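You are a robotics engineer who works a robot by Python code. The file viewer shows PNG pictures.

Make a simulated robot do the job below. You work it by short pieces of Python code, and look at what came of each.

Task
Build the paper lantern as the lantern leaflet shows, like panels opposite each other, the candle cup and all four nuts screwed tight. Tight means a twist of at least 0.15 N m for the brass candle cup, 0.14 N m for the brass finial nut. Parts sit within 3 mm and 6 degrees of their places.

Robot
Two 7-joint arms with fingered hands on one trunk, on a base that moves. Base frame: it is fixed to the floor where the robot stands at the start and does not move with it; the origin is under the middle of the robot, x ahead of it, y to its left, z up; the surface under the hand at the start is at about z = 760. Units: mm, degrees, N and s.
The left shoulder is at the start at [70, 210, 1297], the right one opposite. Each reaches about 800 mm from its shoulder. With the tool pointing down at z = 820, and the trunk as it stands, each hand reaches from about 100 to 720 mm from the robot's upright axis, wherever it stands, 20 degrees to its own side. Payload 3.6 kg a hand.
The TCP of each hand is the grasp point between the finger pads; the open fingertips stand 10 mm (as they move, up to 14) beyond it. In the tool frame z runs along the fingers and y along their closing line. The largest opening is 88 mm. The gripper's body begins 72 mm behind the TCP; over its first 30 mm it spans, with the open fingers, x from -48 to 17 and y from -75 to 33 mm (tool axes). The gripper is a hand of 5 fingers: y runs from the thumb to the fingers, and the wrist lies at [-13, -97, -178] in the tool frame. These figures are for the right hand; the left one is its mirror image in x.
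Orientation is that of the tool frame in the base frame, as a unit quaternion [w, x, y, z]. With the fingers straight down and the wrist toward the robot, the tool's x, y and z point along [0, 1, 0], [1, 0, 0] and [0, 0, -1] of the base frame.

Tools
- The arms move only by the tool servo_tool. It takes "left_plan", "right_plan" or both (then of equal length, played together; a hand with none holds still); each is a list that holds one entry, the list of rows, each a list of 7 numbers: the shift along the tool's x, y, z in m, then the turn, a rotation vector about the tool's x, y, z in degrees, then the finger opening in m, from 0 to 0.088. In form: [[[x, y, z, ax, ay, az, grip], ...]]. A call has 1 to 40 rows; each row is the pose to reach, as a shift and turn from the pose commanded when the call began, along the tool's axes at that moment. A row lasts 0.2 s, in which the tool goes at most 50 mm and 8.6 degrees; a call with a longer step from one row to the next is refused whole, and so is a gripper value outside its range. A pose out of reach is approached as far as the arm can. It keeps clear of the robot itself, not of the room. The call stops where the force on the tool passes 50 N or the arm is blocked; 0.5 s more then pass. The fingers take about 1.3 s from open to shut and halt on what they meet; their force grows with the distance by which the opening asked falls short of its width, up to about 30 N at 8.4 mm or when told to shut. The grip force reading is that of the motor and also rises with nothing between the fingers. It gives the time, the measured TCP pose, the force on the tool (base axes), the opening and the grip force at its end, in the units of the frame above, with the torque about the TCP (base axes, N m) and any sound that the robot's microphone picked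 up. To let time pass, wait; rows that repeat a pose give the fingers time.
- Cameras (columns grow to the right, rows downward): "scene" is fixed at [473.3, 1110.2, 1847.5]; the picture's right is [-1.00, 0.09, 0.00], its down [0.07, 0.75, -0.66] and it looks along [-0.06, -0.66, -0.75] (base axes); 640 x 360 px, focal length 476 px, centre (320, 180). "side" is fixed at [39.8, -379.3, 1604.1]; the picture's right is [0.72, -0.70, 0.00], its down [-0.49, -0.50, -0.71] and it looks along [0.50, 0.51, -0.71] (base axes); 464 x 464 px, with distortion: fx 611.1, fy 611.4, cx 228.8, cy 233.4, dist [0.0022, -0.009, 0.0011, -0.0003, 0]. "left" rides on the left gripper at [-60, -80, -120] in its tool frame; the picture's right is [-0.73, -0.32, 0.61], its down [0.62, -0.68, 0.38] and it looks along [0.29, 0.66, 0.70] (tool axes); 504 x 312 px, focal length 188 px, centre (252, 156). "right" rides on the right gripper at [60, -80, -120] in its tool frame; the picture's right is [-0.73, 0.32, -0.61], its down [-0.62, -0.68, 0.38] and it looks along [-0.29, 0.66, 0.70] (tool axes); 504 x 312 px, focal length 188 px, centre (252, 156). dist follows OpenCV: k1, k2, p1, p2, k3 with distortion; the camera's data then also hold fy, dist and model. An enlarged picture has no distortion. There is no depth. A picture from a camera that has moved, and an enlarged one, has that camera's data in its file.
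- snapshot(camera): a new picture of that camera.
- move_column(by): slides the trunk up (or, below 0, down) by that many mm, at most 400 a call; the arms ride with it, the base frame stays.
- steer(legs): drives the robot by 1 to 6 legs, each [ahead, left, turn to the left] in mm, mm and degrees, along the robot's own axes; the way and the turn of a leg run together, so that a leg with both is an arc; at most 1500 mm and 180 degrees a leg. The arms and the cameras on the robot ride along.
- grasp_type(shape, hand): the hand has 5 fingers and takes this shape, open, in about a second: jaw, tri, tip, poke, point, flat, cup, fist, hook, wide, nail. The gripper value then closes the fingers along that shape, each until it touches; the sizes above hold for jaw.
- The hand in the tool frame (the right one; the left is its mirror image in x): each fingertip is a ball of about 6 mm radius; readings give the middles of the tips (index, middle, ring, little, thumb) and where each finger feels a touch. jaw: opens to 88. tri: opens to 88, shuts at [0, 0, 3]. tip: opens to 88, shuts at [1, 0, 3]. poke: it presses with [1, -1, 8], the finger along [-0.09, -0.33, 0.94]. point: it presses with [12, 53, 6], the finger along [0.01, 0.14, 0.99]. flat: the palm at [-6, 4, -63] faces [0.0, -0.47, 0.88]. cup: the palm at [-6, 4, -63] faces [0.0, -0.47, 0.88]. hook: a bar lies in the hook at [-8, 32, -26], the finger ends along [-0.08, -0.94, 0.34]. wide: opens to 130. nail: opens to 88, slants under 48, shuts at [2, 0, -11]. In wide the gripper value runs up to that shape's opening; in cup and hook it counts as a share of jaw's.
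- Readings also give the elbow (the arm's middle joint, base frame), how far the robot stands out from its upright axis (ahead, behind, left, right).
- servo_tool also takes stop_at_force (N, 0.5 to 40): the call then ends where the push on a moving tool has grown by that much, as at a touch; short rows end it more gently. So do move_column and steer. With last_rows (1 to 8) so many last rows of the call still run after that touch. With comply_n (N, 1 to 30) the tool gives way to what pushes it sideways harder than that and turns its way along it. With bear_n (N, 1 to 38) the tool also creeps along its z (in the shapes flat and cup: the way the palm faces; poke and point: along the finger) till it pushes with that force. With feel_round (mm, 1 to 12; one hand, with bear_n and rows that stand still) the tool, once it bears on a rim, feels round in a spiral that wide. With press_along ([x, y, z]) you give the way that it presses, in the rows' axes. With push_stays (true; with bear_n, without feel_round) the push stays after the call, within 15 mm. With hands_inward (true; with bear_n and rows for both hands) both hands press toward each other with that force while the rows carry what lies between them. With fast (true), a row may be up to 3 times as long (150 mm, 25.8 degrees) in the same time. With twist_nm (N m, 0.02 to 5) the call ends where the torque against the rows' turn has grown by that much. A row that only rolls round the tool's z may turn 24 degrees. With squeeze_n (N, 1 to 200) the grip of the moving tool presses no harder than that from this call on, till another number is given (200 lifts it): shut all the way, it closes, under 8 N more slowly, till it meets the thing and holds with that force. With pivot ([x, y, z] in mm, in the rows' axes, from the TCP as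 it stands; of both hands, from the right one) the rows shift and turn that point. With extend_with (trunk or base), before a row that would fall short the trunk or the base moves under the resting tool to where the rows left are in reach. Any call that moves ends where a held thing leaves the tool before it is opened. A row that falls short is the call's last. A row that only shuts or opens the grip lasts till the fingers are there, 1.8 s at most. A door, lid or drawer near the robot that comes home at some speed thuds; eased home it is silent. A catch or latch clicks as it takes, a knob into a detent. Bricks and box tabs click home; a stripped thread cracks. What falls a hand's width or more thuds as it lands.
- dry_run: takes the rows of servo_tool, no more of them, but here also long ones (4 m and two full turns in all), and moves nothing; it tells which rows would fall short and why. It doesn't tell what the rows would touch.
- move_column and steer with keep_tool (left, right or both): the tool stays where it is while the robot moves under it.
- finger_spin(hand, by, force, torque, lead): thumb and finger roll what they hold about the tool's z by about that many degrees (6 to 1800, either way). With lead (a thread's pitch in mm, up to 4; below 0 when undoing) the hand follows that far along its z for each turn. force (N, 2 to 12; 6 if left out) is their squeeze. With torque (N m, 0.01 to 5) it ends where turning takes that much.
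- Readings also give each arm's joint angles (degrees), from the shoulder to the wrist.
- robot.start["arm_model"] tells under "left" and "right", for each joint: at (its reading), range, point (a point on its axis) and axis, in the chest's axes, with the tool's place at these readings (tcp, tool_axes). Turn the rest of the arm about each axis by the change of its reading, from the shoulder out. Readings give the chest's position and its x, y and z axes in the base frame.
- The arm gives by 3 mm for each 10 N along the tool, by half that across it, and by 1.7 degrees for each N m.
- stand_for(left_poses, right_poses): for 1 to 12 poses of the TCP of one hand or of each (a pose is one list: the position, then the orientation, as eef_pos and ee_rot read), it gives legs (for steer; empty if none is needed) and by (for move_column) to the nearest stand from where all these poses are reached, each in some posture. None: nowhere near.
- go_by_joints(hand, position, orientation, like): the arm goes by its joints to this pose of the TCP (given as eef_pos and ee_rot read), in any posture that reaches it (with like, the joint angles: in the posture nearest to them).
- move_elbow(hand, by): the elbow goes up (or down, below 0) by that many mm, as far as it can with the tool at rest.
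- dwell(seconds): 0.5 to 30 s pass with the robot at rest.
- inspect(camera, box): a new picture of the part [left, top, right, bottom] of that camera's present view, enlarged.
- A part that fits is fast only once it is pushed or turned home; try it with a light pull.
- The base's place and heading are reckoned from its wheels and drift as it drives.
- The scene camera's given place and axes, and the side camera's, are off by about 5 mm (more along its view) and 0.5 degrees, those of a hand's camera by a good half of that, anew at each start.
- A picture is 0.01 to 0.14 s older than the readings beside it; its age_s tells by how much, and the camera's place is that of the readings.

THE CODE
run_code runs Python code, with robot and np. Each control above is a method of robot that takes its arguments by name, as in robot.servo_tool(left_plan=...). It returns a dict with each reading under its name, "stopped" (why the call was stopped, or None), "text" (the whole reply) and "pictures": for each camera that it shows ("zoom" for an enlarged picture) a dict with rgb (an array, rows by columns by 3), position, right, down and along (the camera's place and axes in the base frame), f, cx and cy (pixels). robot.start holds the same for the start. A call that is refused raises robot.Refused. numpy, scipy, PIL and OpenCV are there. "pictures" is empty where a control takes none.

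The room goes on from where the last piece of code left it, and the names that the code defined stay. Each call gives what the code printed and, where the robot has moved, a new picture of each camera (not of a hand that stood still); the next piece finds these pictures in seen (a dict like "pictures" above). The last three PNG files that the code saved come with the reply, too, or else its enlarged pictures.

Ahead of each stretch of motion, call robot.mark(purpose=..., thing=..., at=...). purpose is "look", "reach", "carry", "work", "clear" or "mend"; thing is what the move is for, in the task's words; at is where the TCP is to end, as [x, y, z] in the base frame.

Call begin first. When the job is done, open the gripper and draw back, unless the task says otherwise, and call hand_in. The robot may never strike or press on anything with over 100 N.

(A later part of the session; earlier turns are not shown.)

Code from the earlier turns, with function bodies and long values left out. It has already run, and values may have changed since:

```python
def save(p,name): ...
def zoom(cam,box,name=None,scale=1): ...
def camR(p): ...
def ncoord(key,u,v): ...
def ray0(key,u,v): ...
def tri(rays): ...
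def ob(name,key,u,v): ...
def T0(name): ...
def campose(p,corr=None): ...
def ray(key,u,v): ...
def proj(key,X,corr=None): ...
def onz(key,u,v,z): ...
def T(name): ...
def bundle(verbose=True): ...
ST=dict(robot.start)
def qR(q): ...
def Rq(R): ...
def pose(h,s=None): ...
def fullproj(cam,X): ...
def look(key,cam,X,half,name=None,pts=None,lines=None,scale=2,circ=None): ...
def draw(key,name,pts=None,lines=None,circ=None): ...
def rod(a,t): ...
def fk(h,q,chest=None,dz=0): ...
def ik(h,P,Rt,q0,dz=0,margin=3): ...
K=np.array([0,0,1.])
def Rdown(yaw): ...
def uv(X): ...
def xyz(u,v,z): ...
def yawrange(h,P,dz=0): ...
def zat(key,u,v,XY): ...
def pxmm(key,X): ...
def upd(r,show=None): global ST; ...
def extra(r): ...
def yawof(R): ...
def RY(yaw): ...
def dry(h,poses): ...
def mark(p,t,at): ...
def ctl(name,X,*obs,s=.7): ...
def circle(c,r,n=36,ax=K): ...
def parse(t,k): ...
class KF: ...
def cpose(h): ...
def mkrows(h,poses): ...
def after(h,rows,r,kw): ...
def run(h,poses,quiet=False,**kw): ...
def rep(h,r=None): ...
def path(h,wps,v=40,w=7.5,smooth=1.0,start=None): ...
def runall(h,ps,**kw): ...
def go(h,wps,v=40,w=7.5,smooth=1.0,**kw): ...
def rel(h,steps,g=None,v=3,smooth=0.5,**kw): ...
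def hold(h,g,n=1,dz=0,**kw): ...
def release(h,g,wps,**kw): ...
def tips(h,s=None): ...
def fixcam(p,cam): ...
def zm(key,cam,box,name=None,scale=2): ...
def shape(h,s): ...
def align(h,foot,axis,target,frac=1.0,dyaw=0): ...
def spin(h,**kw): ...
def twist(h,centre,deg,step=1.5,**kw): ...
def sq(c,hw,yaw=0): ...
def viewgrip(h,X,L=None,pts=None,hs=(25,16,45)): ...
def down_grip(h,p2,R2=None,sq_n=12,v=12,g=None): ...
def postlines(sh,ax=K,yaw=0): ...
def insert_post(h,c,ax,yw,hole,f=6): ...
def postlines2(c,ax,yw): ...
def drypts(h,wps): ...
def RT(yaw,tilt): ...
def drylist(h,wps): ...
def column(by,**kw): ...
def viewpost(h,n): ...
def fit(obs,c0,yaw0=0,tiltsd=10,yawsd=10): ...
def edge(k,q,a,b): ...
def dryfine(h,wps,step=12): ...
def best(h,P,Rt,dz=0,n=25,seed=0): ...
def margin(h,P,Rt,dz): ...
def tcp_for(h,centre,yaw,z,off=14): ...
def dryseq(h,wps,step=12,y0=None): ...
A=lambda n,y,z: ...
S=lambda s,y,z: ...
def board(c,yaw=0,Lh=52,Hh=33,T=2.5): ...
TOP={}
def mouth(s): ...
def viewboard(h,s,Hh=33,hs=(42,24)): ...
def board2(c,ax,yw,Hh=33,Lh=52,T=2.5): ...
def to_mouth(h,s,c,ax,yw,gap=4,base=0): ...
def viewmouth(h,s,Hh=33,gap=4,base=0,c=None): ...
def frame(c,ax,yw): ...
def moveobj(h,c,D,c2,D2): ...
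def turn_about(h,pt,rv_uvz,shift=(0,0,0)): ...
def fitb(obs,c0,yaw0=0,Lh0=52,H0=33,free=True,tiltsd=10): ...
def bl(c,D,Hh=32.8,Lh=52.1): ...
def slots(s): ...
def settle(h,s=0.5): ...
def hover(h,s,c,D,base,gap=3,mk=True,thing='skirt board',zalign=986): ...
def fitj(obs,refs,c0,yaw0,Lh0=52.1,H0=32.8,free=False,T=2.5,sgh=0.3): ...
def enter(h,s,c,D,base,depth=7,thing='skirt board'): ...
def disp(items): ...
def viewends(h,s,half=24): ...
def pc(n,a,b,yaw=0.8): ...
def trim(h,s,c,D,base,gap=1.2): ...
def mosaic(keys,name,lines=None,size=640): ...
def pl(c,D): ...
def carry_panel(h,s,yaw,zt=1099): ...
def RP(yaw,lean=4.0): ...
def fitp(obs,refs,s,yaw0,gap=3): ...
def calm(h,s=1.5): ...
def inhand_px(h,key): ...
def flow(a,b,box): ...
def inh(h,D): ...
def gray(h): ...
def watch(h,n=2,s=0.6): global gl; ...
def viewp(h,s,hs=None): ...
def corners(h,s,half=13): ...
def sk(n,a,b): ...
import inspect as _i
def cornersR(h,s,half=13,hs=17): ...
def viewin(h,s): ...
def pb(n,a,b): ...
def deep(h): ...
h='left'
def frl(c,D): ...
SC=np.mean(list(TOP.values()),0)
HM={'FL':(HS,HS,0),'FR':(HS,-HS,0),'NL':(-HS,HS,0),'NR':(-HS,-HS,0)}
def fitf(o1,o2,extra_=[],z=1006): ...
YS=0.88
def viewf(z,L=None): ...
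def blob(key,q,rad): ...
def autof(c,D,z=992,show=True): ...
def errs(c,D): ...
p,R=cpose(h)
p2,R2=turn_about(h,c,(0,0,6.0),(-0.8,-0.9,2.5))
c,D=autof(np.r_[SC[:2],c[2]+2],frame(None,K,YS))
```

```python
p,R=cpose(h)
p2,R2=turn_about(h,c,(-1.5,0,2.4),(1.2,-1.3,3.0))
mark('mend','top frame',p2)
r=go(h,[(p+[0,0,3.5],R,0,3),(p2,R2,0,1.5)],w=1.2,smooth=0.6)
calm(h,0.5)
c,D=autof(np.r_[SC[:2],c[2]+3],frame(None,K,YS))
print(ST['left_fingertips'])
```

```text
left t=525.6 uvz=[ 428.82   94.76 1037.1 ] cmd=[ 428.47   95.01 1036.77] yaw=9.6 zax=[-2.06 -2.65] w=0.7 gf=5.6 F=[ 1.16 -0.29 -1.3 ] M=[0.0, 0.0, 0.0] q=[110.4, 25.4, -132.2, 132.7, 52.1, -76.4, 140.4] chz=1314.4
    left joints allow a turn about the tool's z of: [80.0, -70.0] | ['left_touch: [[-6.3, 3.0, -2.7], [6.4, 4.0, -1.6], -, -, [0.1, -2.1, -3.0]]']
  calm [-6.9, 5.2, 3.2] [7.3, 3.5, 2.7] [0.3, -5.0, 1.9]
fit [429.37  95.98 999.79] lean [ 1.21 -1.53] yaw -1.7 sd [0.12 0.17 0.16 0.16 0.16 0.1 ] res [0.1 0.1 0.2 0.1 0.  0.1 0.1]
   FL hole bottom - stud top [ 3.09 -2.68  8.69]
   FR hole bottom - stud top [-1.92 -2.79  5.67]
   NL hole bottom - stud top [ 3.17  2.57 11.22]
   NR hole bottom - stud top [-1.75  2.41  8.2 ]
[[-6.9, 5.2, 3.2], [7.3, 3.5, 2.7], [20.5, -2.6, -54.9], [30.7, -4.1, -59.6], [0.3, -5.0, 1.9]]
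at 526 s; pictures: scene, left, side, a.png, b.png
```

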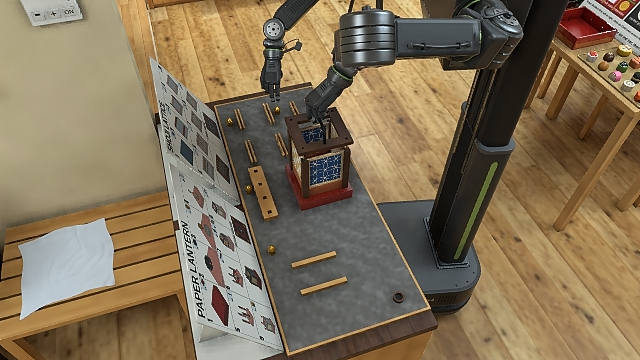

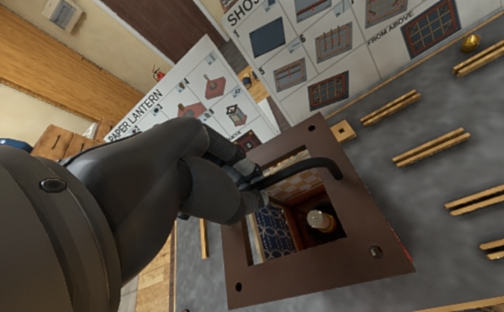

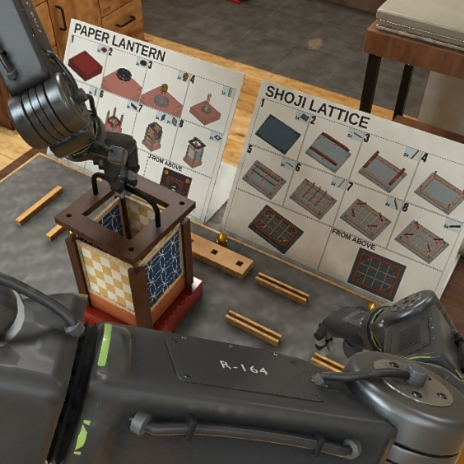

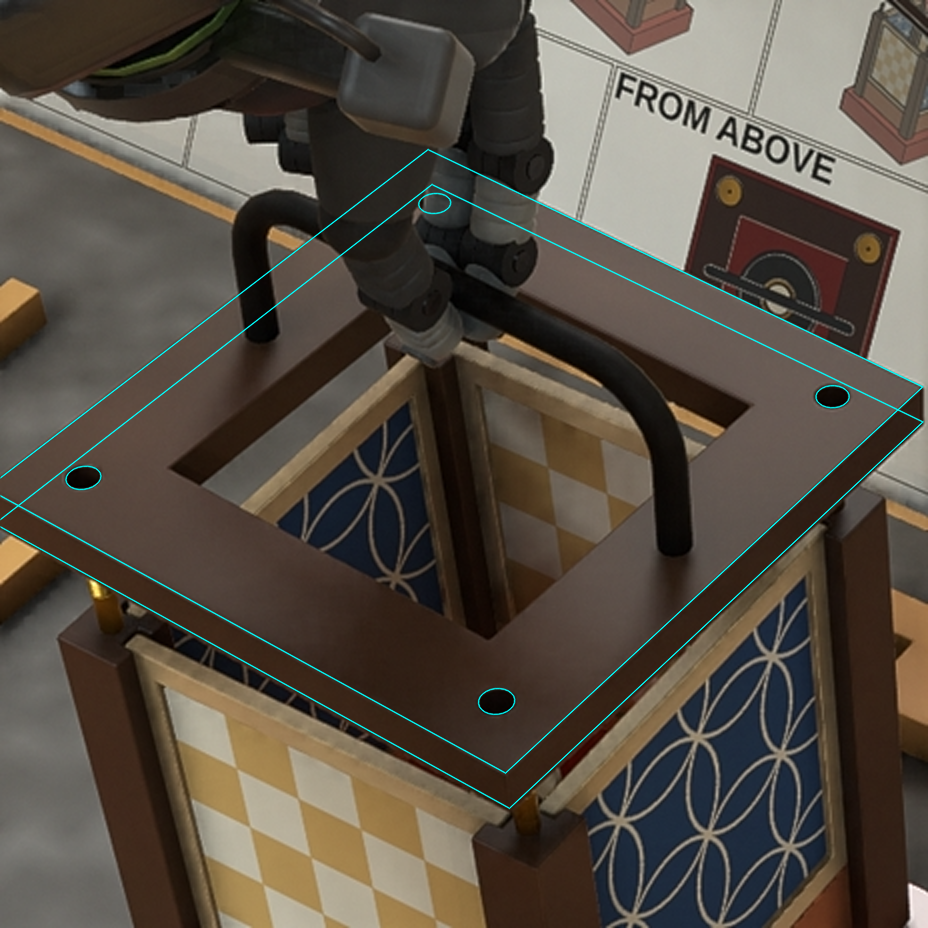

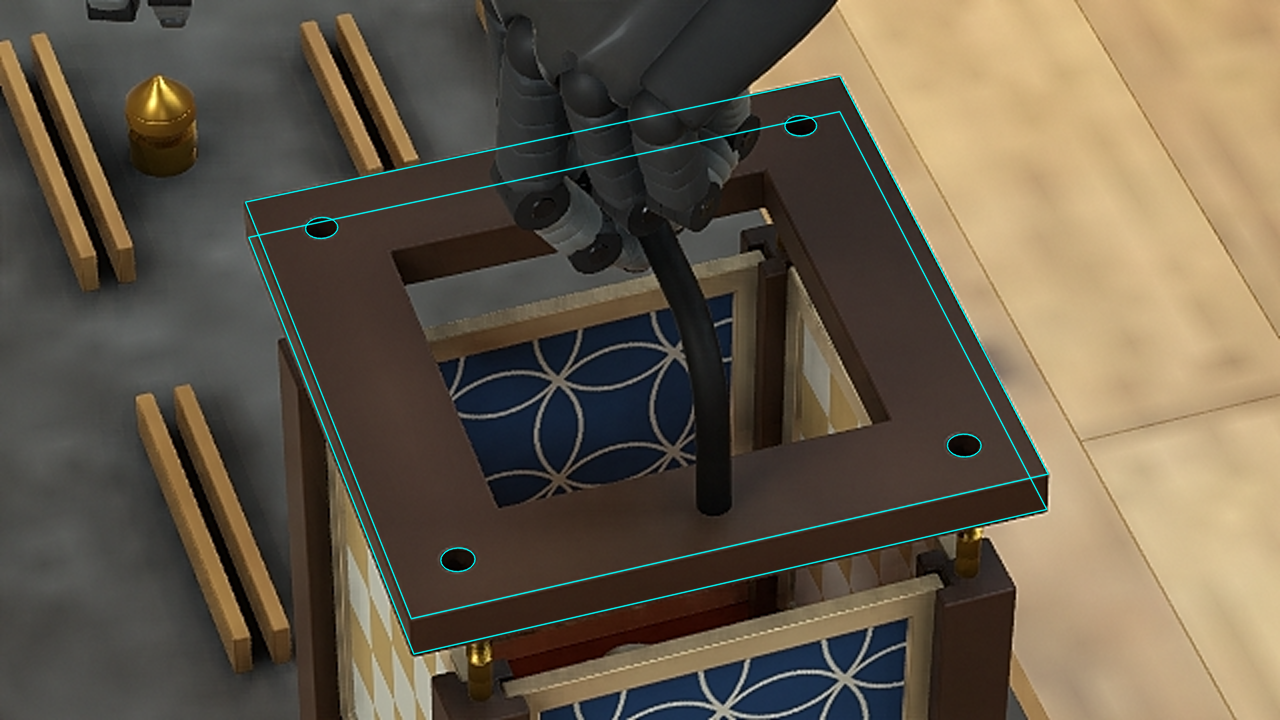

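```python
import io,contextlib
def qf(c,D):
    with contextlib.redirect_stdout(io.StringIO()): c,D=autof(c,D,show=False)
    d=uv(D[:,0]); print('c',uv(c),'lean',np.degrees(uv(D[:,2])[:2]),'yaw %.2f'%np.degrees(np.arctan2(d[1],d[0])),'gaps',errs(c,D)[:,2]); return c,D
for i in range(4):
    calm(h,0.8); c,D=qf(c,D)
```

```text
calm [-6.9, 5.2, 3.2] [7.3, 3.5, 2.7] [0.3, -5.0, 1.9]
c [429.4   96.06 999.75] lean [ 1.12 -1.67] yaw -1.64 gaps [ 8.87  5.58 11.24  7.94]
  calm [-6.9, 5.2, 3.2] [7.3, 3.5, 2.7] [0.3, -5.0, 1.9]
c [429.43  96.06 999.76] lean [ 1.07 -1.65] yaw -1.70 gaps [ 8.92  5.65 11.18  7.91]
  calm [-6.9, 5.2, 3.2] [7.3, 3.5, 2.7] [0.3, -5.0, 1.9]
c [429.47  96.06 999.76] lean [ 1.01 -1.65] yaw -1.69 gaps [ 8.98  5.72 11.12  7.85]
  calm [-6.9, 5.2, 3.2] [7.3, 3.5, 2.7] [0.3, -5.0, 1.9]
c [429.48  96.07 999.76] lean [ 0.99 -1.65] yaw -1.69 gaps [ 9.    5.73 11.1   7.83]
at 529 s; pictures: scene, side, 1094_zoom.png, 1096_zoom.png, 1097_zoom.png
```

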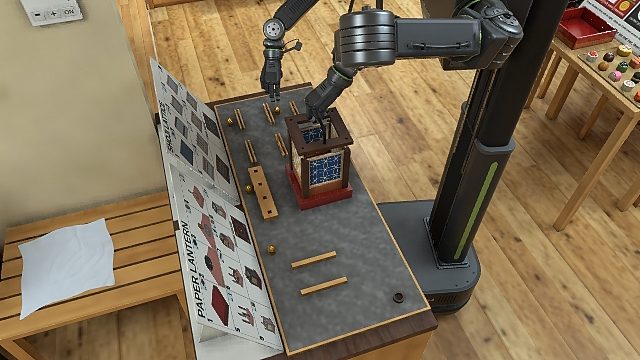

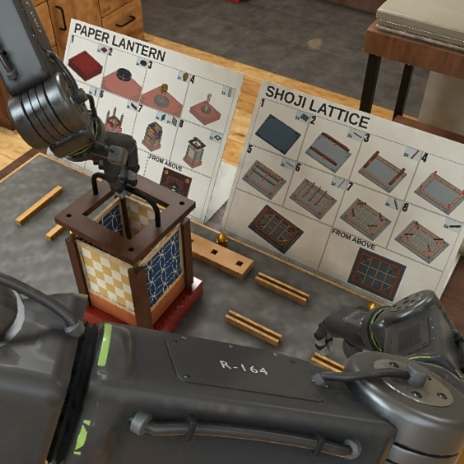

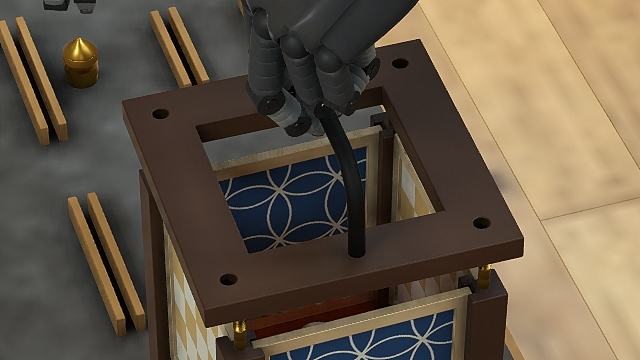

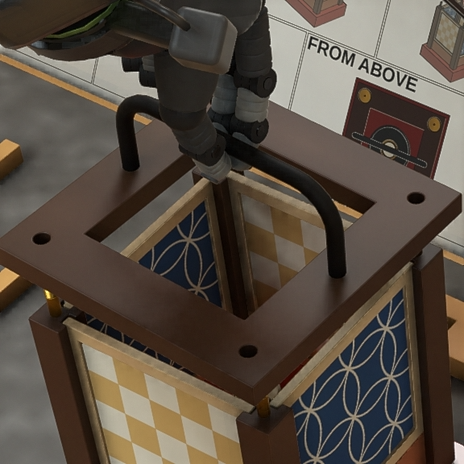

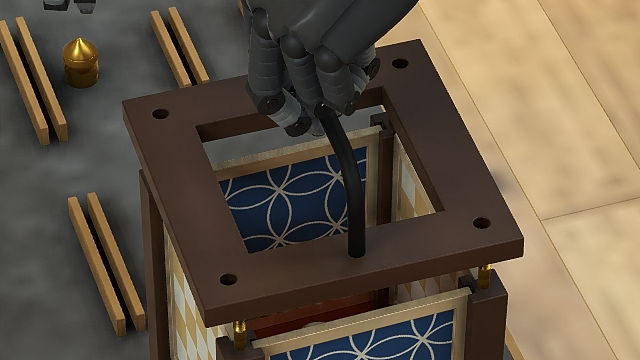

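```python
p2,R2=turn_about(h,c,(0,0,2.55),(-0.75,0.05,-2.8))
mark('carry','top frame',p2)
r=go(h,[(p2,R2,0,1.5)],w=1.0,smooth=0.6)
c,D=autof(np.r_[SC[:2],c[2]-2.8]+xyz(0.2,-0.3,0),frame(None,D[:,2],0.3))
print(ST['left_fingertips'])
```

```text
left t=530.6 uvz=[ 427.78   94.71 1033.6 ] cmd=[ 427.89   94.98 1034.04] yaw=12.1 zax=[-1.95 -2.7 ] w=0.6 gf=5.8 F=[ 0.53  0.07 -2.1 ] M=[-0.01, 0.044, 0.01] q=[112.0, 22.1, -134.7, 131.9, 53.9, -74.8, 144.9] chz=1315.1
    left joints allow a turn about the tool's z of: [80.0, -70.0] | ['left_touch: [[-6.6, 3.0, -3.5], [5.8, 3.9, -2.2], -, -, [0.7, -2.2, -3.2]]']
fit [428.73  96.39 995.92] lean [ 1.01 -2.09] yaw 1.3 sd [0.12 0.17 0.16 0.16 0.16 0.1 ] res [0.7 0.3 1.  0.1 1.2 0.3 2.4]
   FL hole bottom - stud top [-0.49  0.82  5.74]
   FR hole bottom - stud top [0.48 0.73 1.47]
   NL hole bottom - stud top [-0.44  0.08  7.68]
   NR hole bottom - stud top [ 0.63 -0.06  3.41]
[[-6.9, 5.2, 3.2], [7.3, 3.5, 2.7], [20.5, -2.6, -54.9], [30.7, -4.1, -59.6], [0.3, -5.0, 1.9]]
at 531 s; pictures: scene, left, side, a.png, b.png
```

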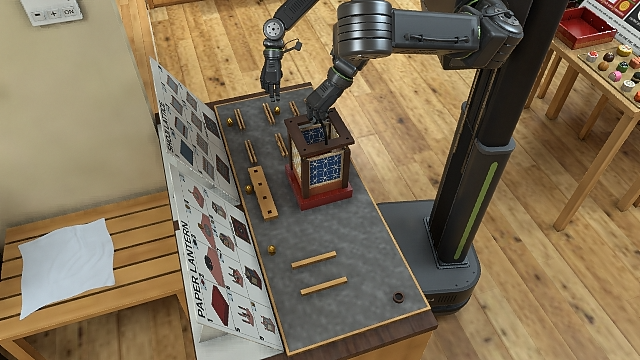

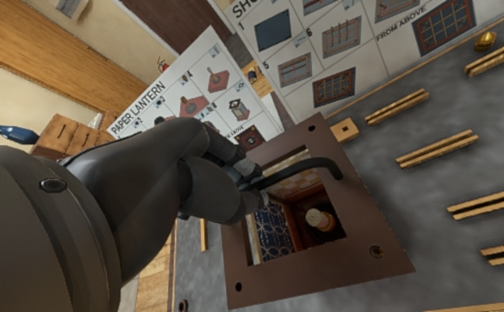

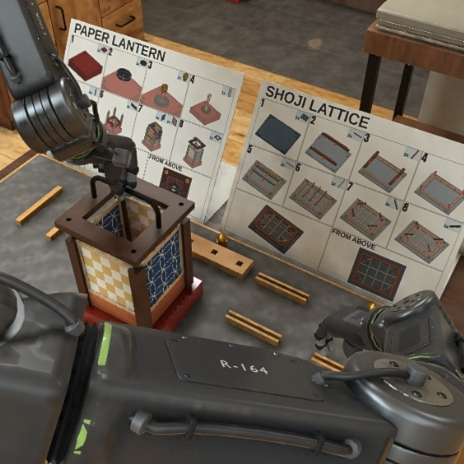

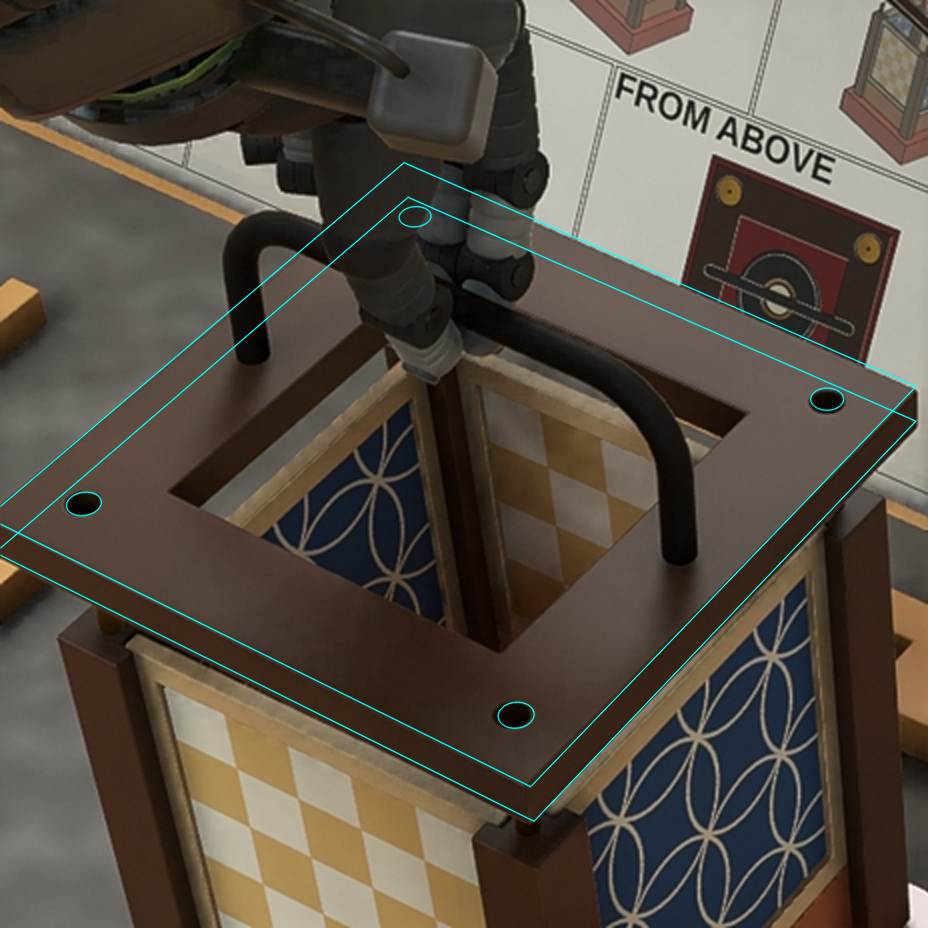

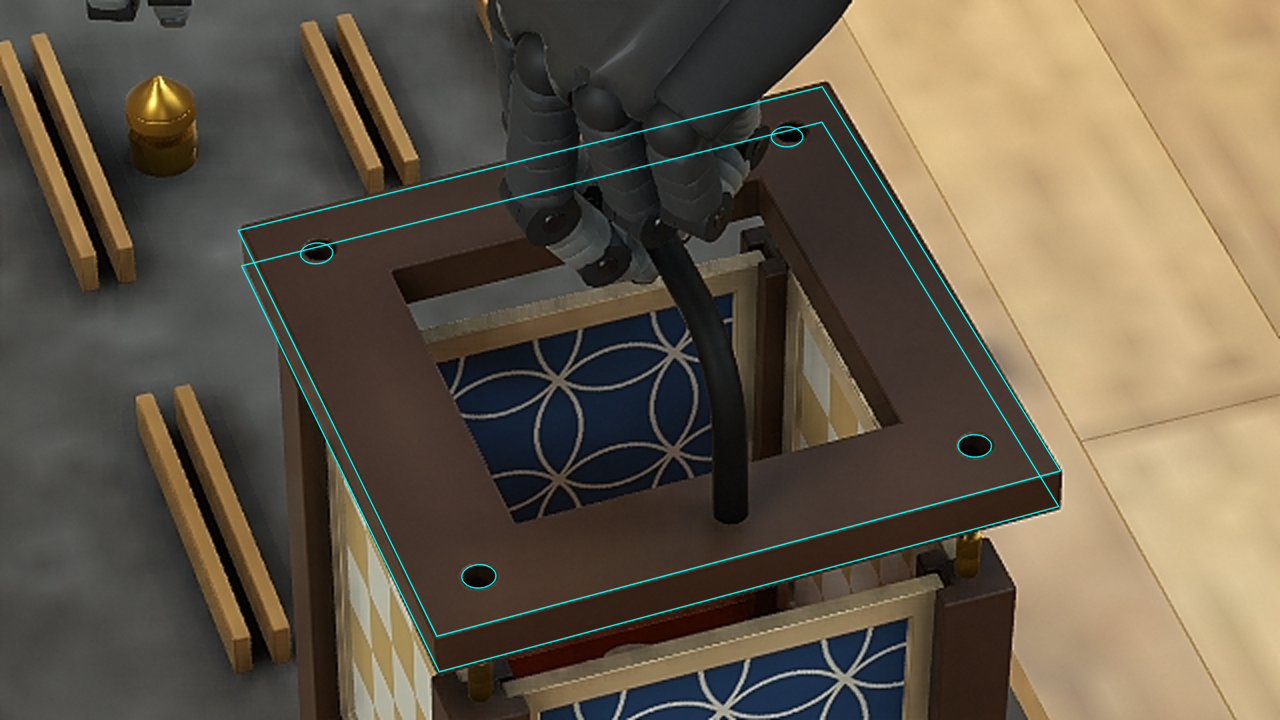

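```python
def autof2(c,D,new=True,n1=('FR','NL','NR'),n2=('FR','FL','NL')):
    if new:
        X=np.r_[SC[:2],992]; look('t1','side',X,70); look('t2','scene',X,31)
    o1={n:blob('t1',proj('t1',c+D@np.array(HM[n]))[0],14) for n in n1}
    o2={n:blob('t2',proj('t2',c+D@np.array(HM[n]))[0],14) for n in n2}
    c,D=fitf(o1,o2,z=c[2]); return c,D
c,D=autof2(c,D,new=False)
```

```text
fit [428.1   96.13 996.06] lean [ 1.42 -1.61] yaw 0.9 sd [0.14 0.2  0.17 0.21 0.2  0.11] res [0.1 0.  0.1 0.  0.  0.1]
   FL hole bottom - stud top [-0.77  0.07  4.96]
   FR hole bottom - stud top [-0.66 -0.07  1.66]
   NL hole bottom - stud top [-0.72  0.18  7.77]
   NR hole bottom - stud top [-0.51 -0.01  4.48]
at 531 s; pictures: none, as the robot has not moved
```

```python
p,R=cpose(h); d=xyz(0.6,0,0)
mark('carry','top frame',p+d-[0,0,24])
r=run(h,[(p+d-[0,0,z],R,0) for z in (0.5,2.5,5,7.5,10,12)])
X=np.r_[SC[:2],985]; look('t1','side',X,72,'a.png'); look('t2','scene',X,32,'b.png')
```

```text
left t=532.3 uvz=[ 427.41   94.9  1021.7 ] cmd=[ 428.42   94.98 1022.02] yaw=12.1 zax=[-1.95 -2.7 ] w=0.6 gf=6.2 F=[-0.29  0.48 -1.8 ] M=[0.007, -0.012, -0.01] q=[110.2, 21.7, -135.4, 131.1, 52.1, -74.8, 145.7] chz=1315.1
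    left joints allow a turn about the tool's z of: [80.0, -60.0] | ['left_touch: [[-6.2, 3.3, -3.8], [5.4, 3.7, -1.7], -, -, [0.5, -1.6, -3.1]]']
at 532 s; pictures: scene, left, side, a.png, b.png
```

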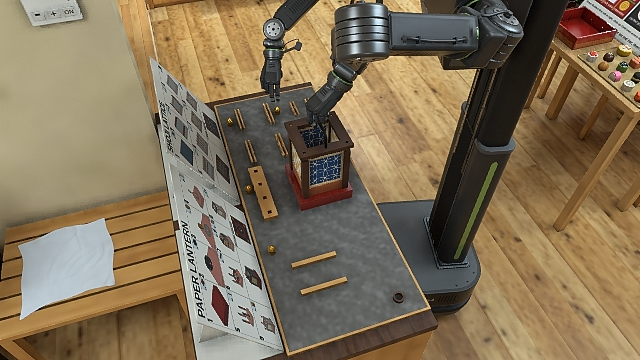

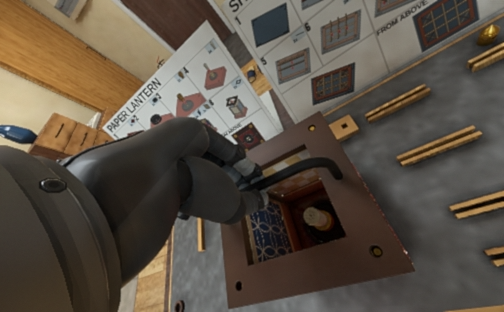

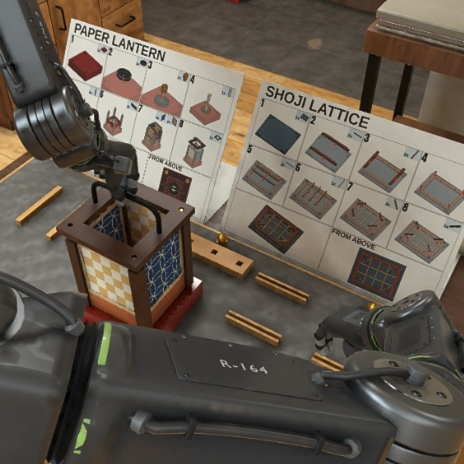

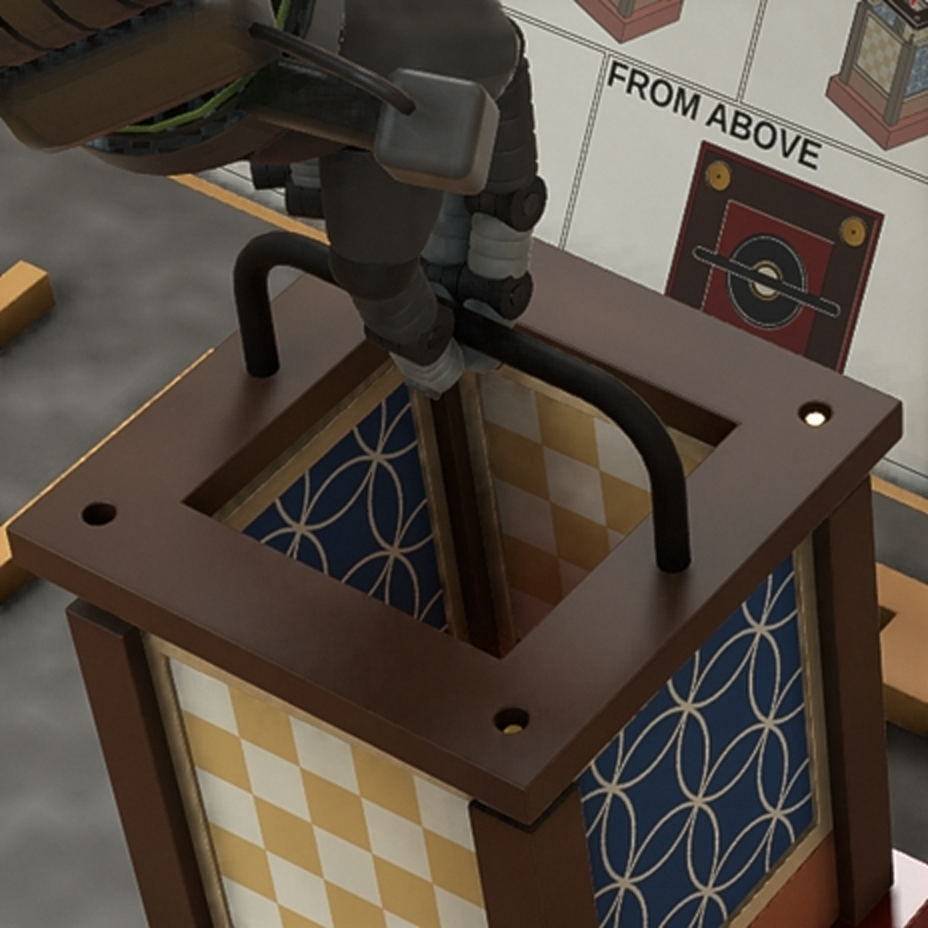

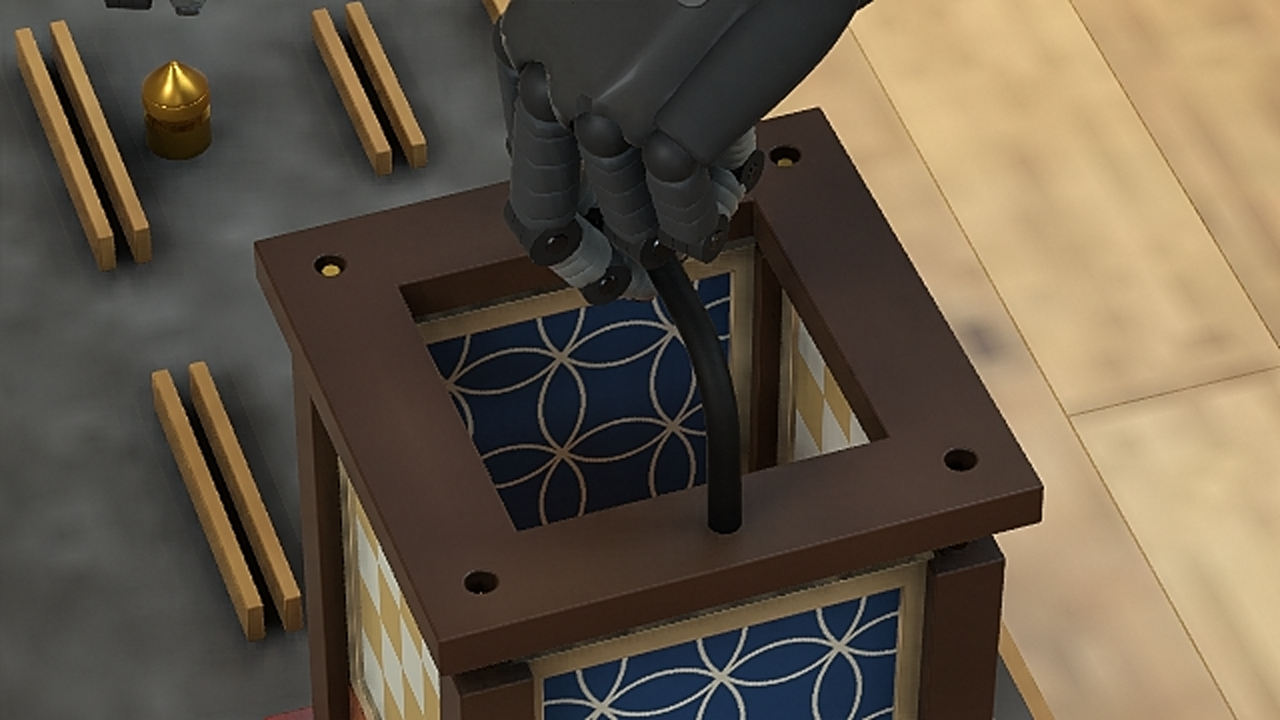

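```python
p,R=cpose(h)
ps=[(p-[0,0,z],R,0) for z in (2.5,5.5,8.5,11,12.5)]; ps.append((ps[-1][0],R,24))
r=run(h,ps)
X=np.r_[SC[:2],972]; look('t1','side',X,72,'a.png',pts=list(TOP.values())); look('t2','scene',X,32,'b.png',pts=list(TOP.values()))
```

```text
left t=534.7 uvz=[ 428.36   94.98 1009.6 ] cmd=[ 428.41   94.98 1009.52] yaw=12.1 zax=[-1.96 -2.7 ] w=25.6 gf=0.0 F=[ 0.46 -0.63  0.3 ] M=[-0.022, -0.046, -0.03] q=[108.1, 21.2, -136.0, 129.8, 50.2, -74.8, 146.3] chz=1315.2
    left joints allow a turn about the tool's z of: [80.0, -60.0] | []
at 535 s; pictures: scene, left, side, a.png, b.png
```

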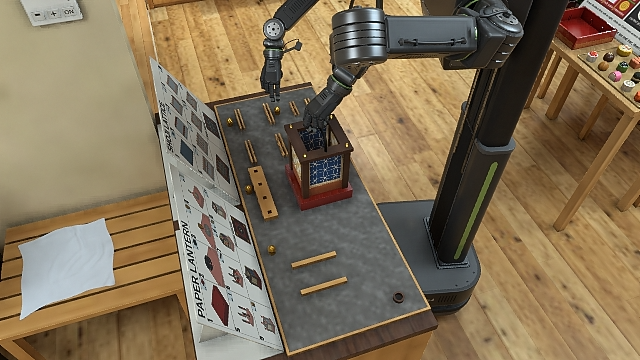

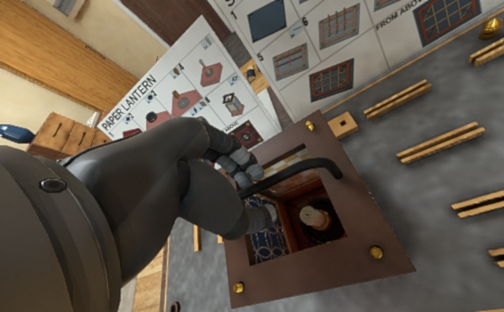

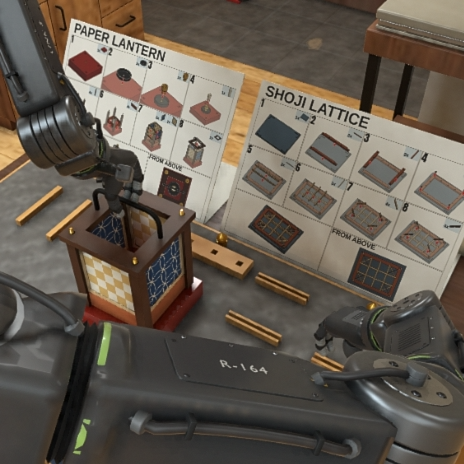

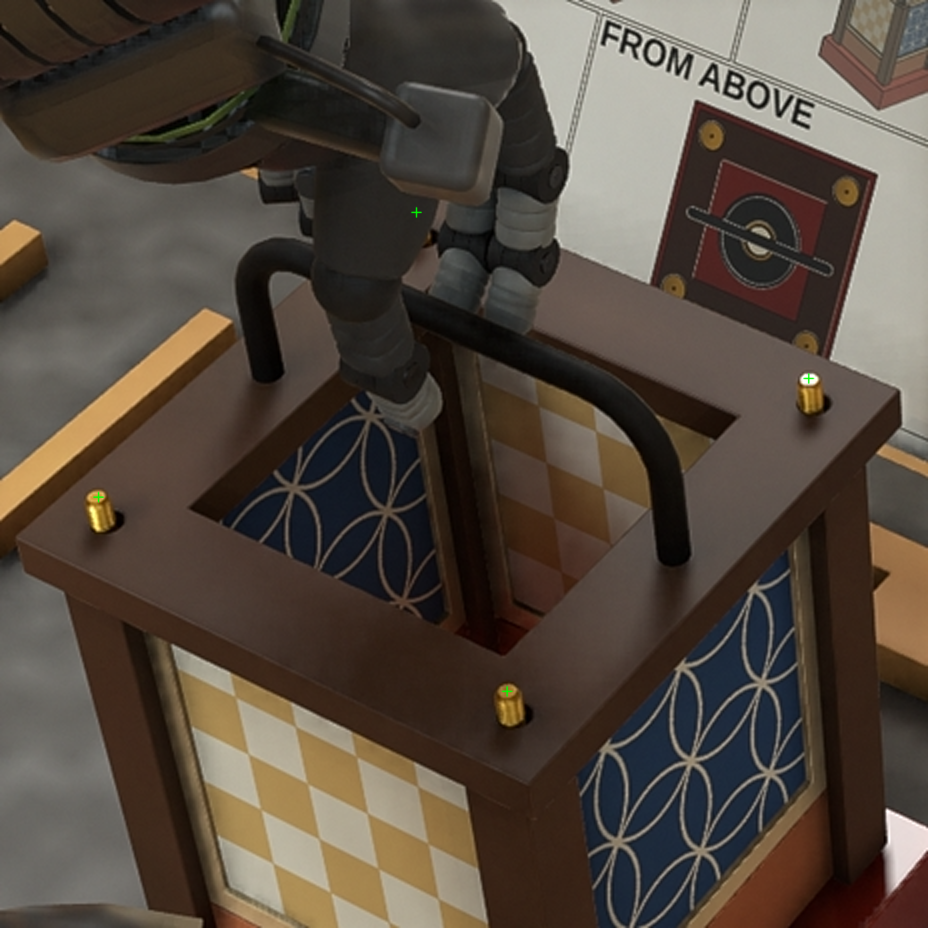

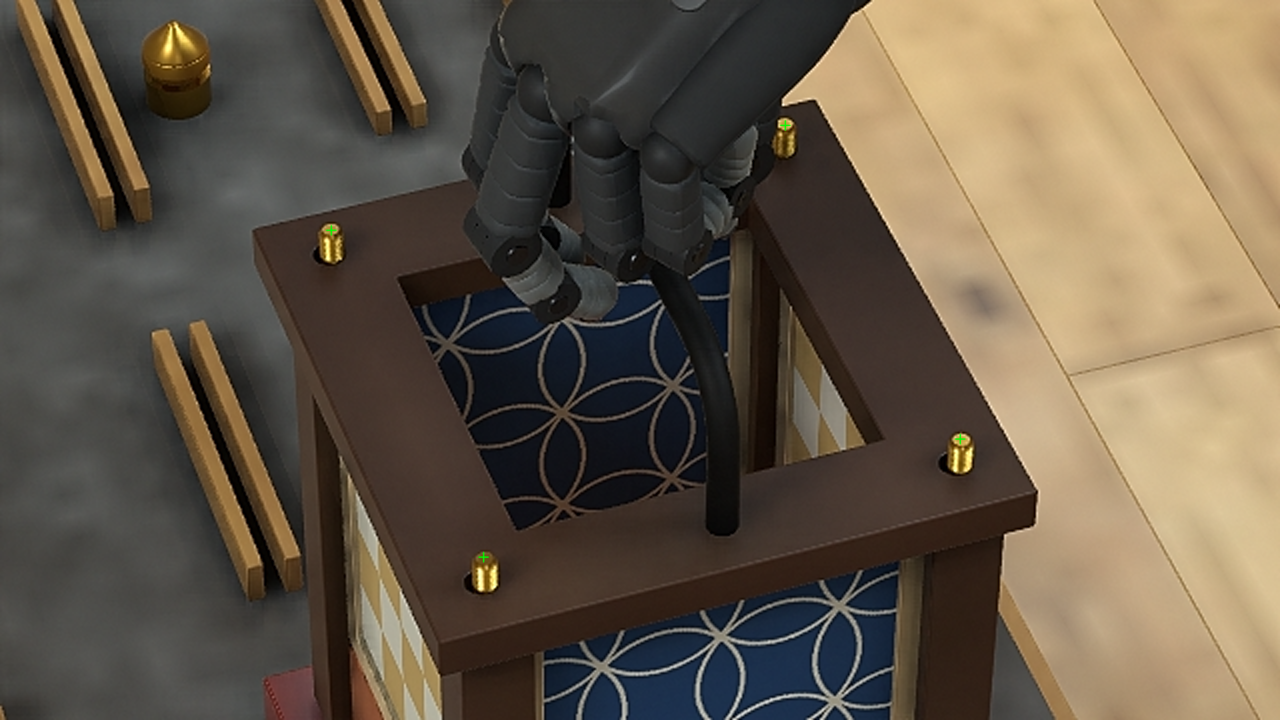

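```python
look('q1','scene',xyz(455.7,-251.8,789),6,'a.png')
look('q2','side',xyz(627.1,57.8,790),11,'b.png')
look('q3','scene',xyz(616.6,277.9,789),8,'c.png')
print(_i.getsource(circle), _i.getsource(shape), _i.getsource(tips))
```

```text
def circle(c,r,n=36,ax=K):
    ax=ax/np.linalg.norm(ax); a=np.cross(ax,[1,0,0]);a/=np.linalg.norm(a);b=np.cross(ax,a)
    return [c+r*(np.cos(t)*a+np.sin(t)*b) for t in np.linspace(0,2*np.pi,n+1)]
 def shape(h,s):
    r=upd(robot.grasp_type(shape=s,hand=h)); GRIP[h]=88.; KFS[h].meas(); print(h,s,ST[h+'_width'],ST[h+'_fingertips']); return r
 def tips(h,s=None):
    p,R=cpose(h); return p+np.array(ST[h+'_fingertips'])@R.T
at 535 s; pictures: a.png, b.png, c.png
```

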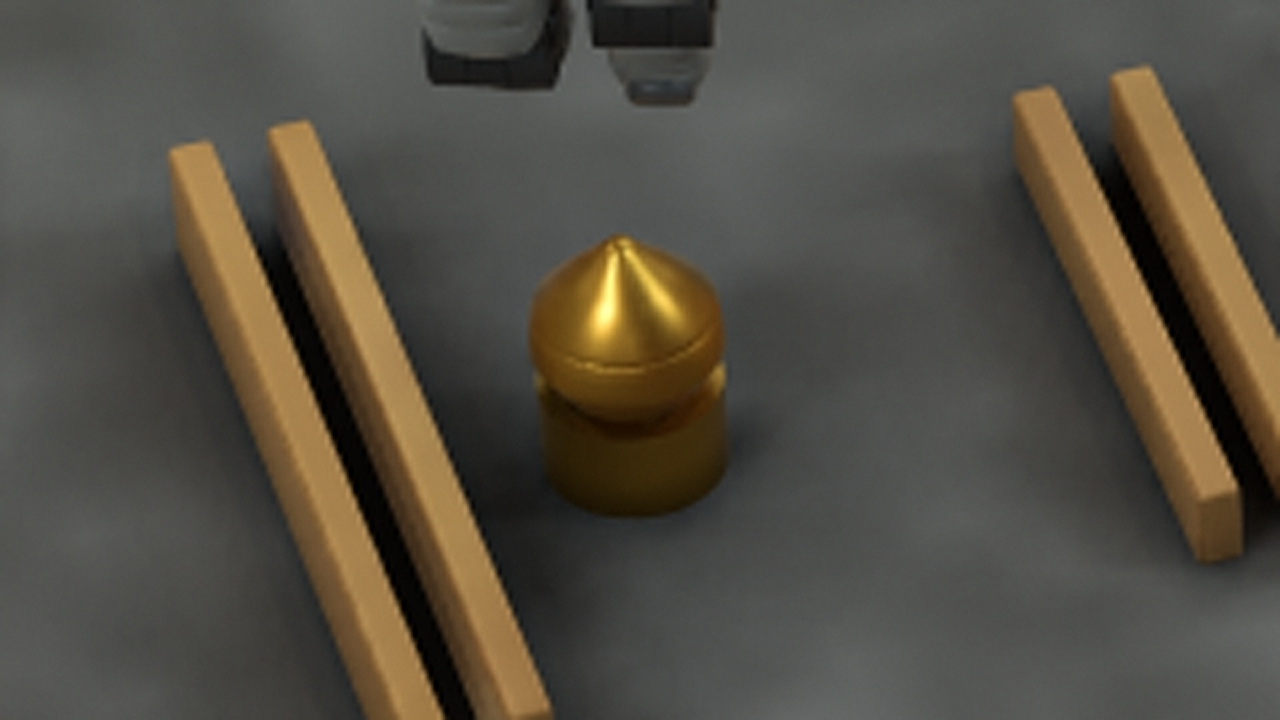

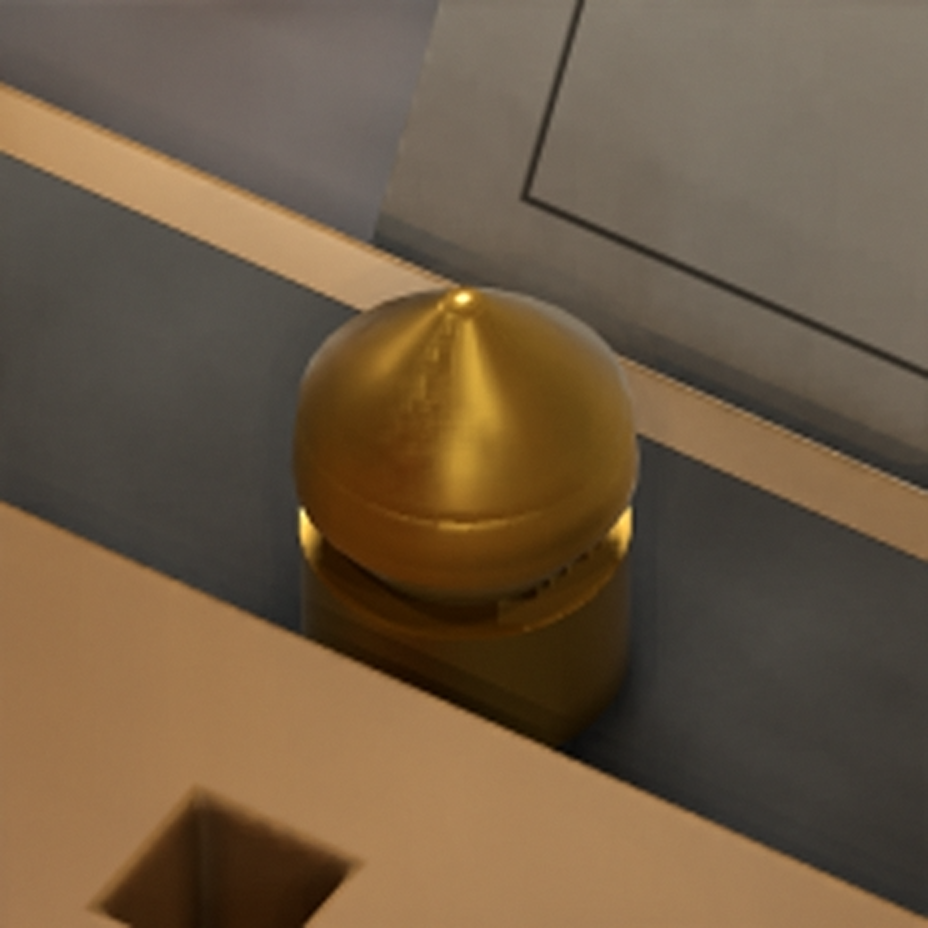

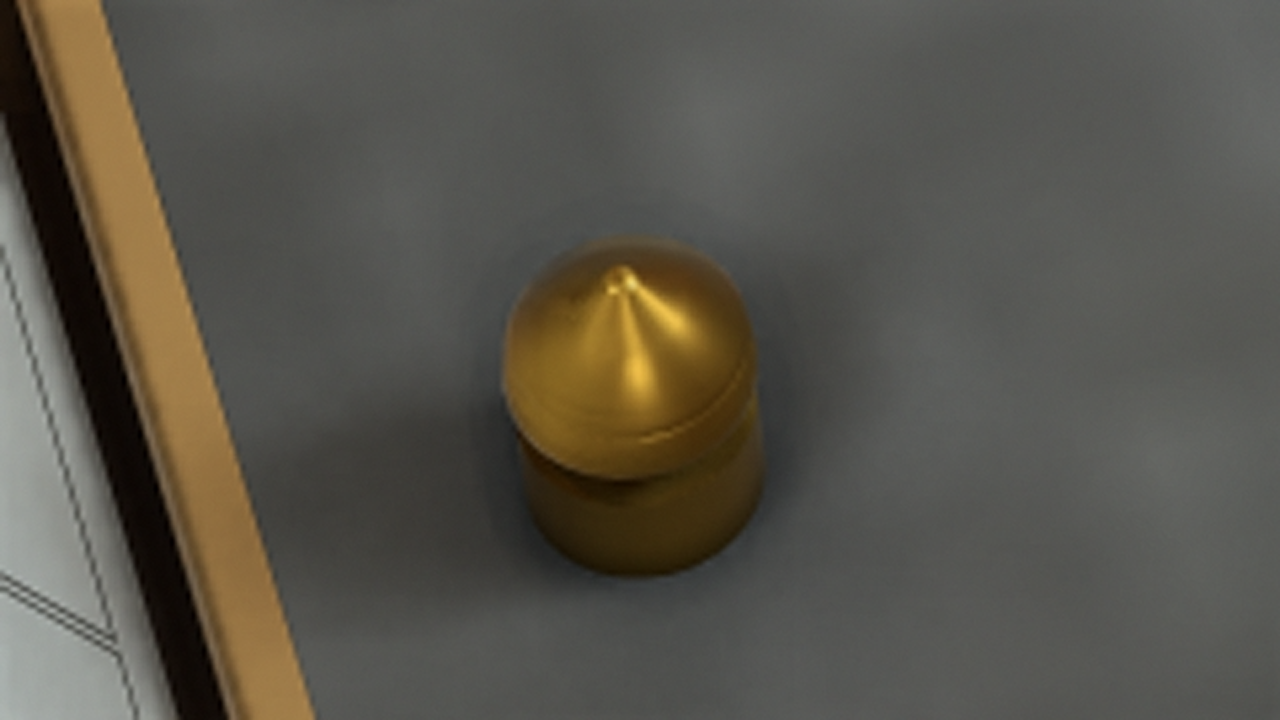

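```python
PROF=[(10,0),(10,12),(10.3,19.3),(1.2,29.5)]
def nl(b,ax=K,prof=PROF): return [circle(b+ax*z,r,ax=ax) for r,z in prof]
look('q4','scene',xyz(627.1,57.8,790),7)
look('q5','scene',xyz(621.6,-246,790),6)
NB={'n1':xyz(616.6,277.9,774),'n2':xyz(627.1,57.8,774),'n3':xyz(455.7,-251.8,774),'n4':xyz(621.6,-246,774)}
draw('q1','a.png',lines=nl(NB['n3'])); draw('q2','b.png',lines=nl(NB['n2'])); draw('q4','c.png',lines=nl(NB['n2']))
```

```text
at 535 s; pictures: a.png, b.png, c.png
```

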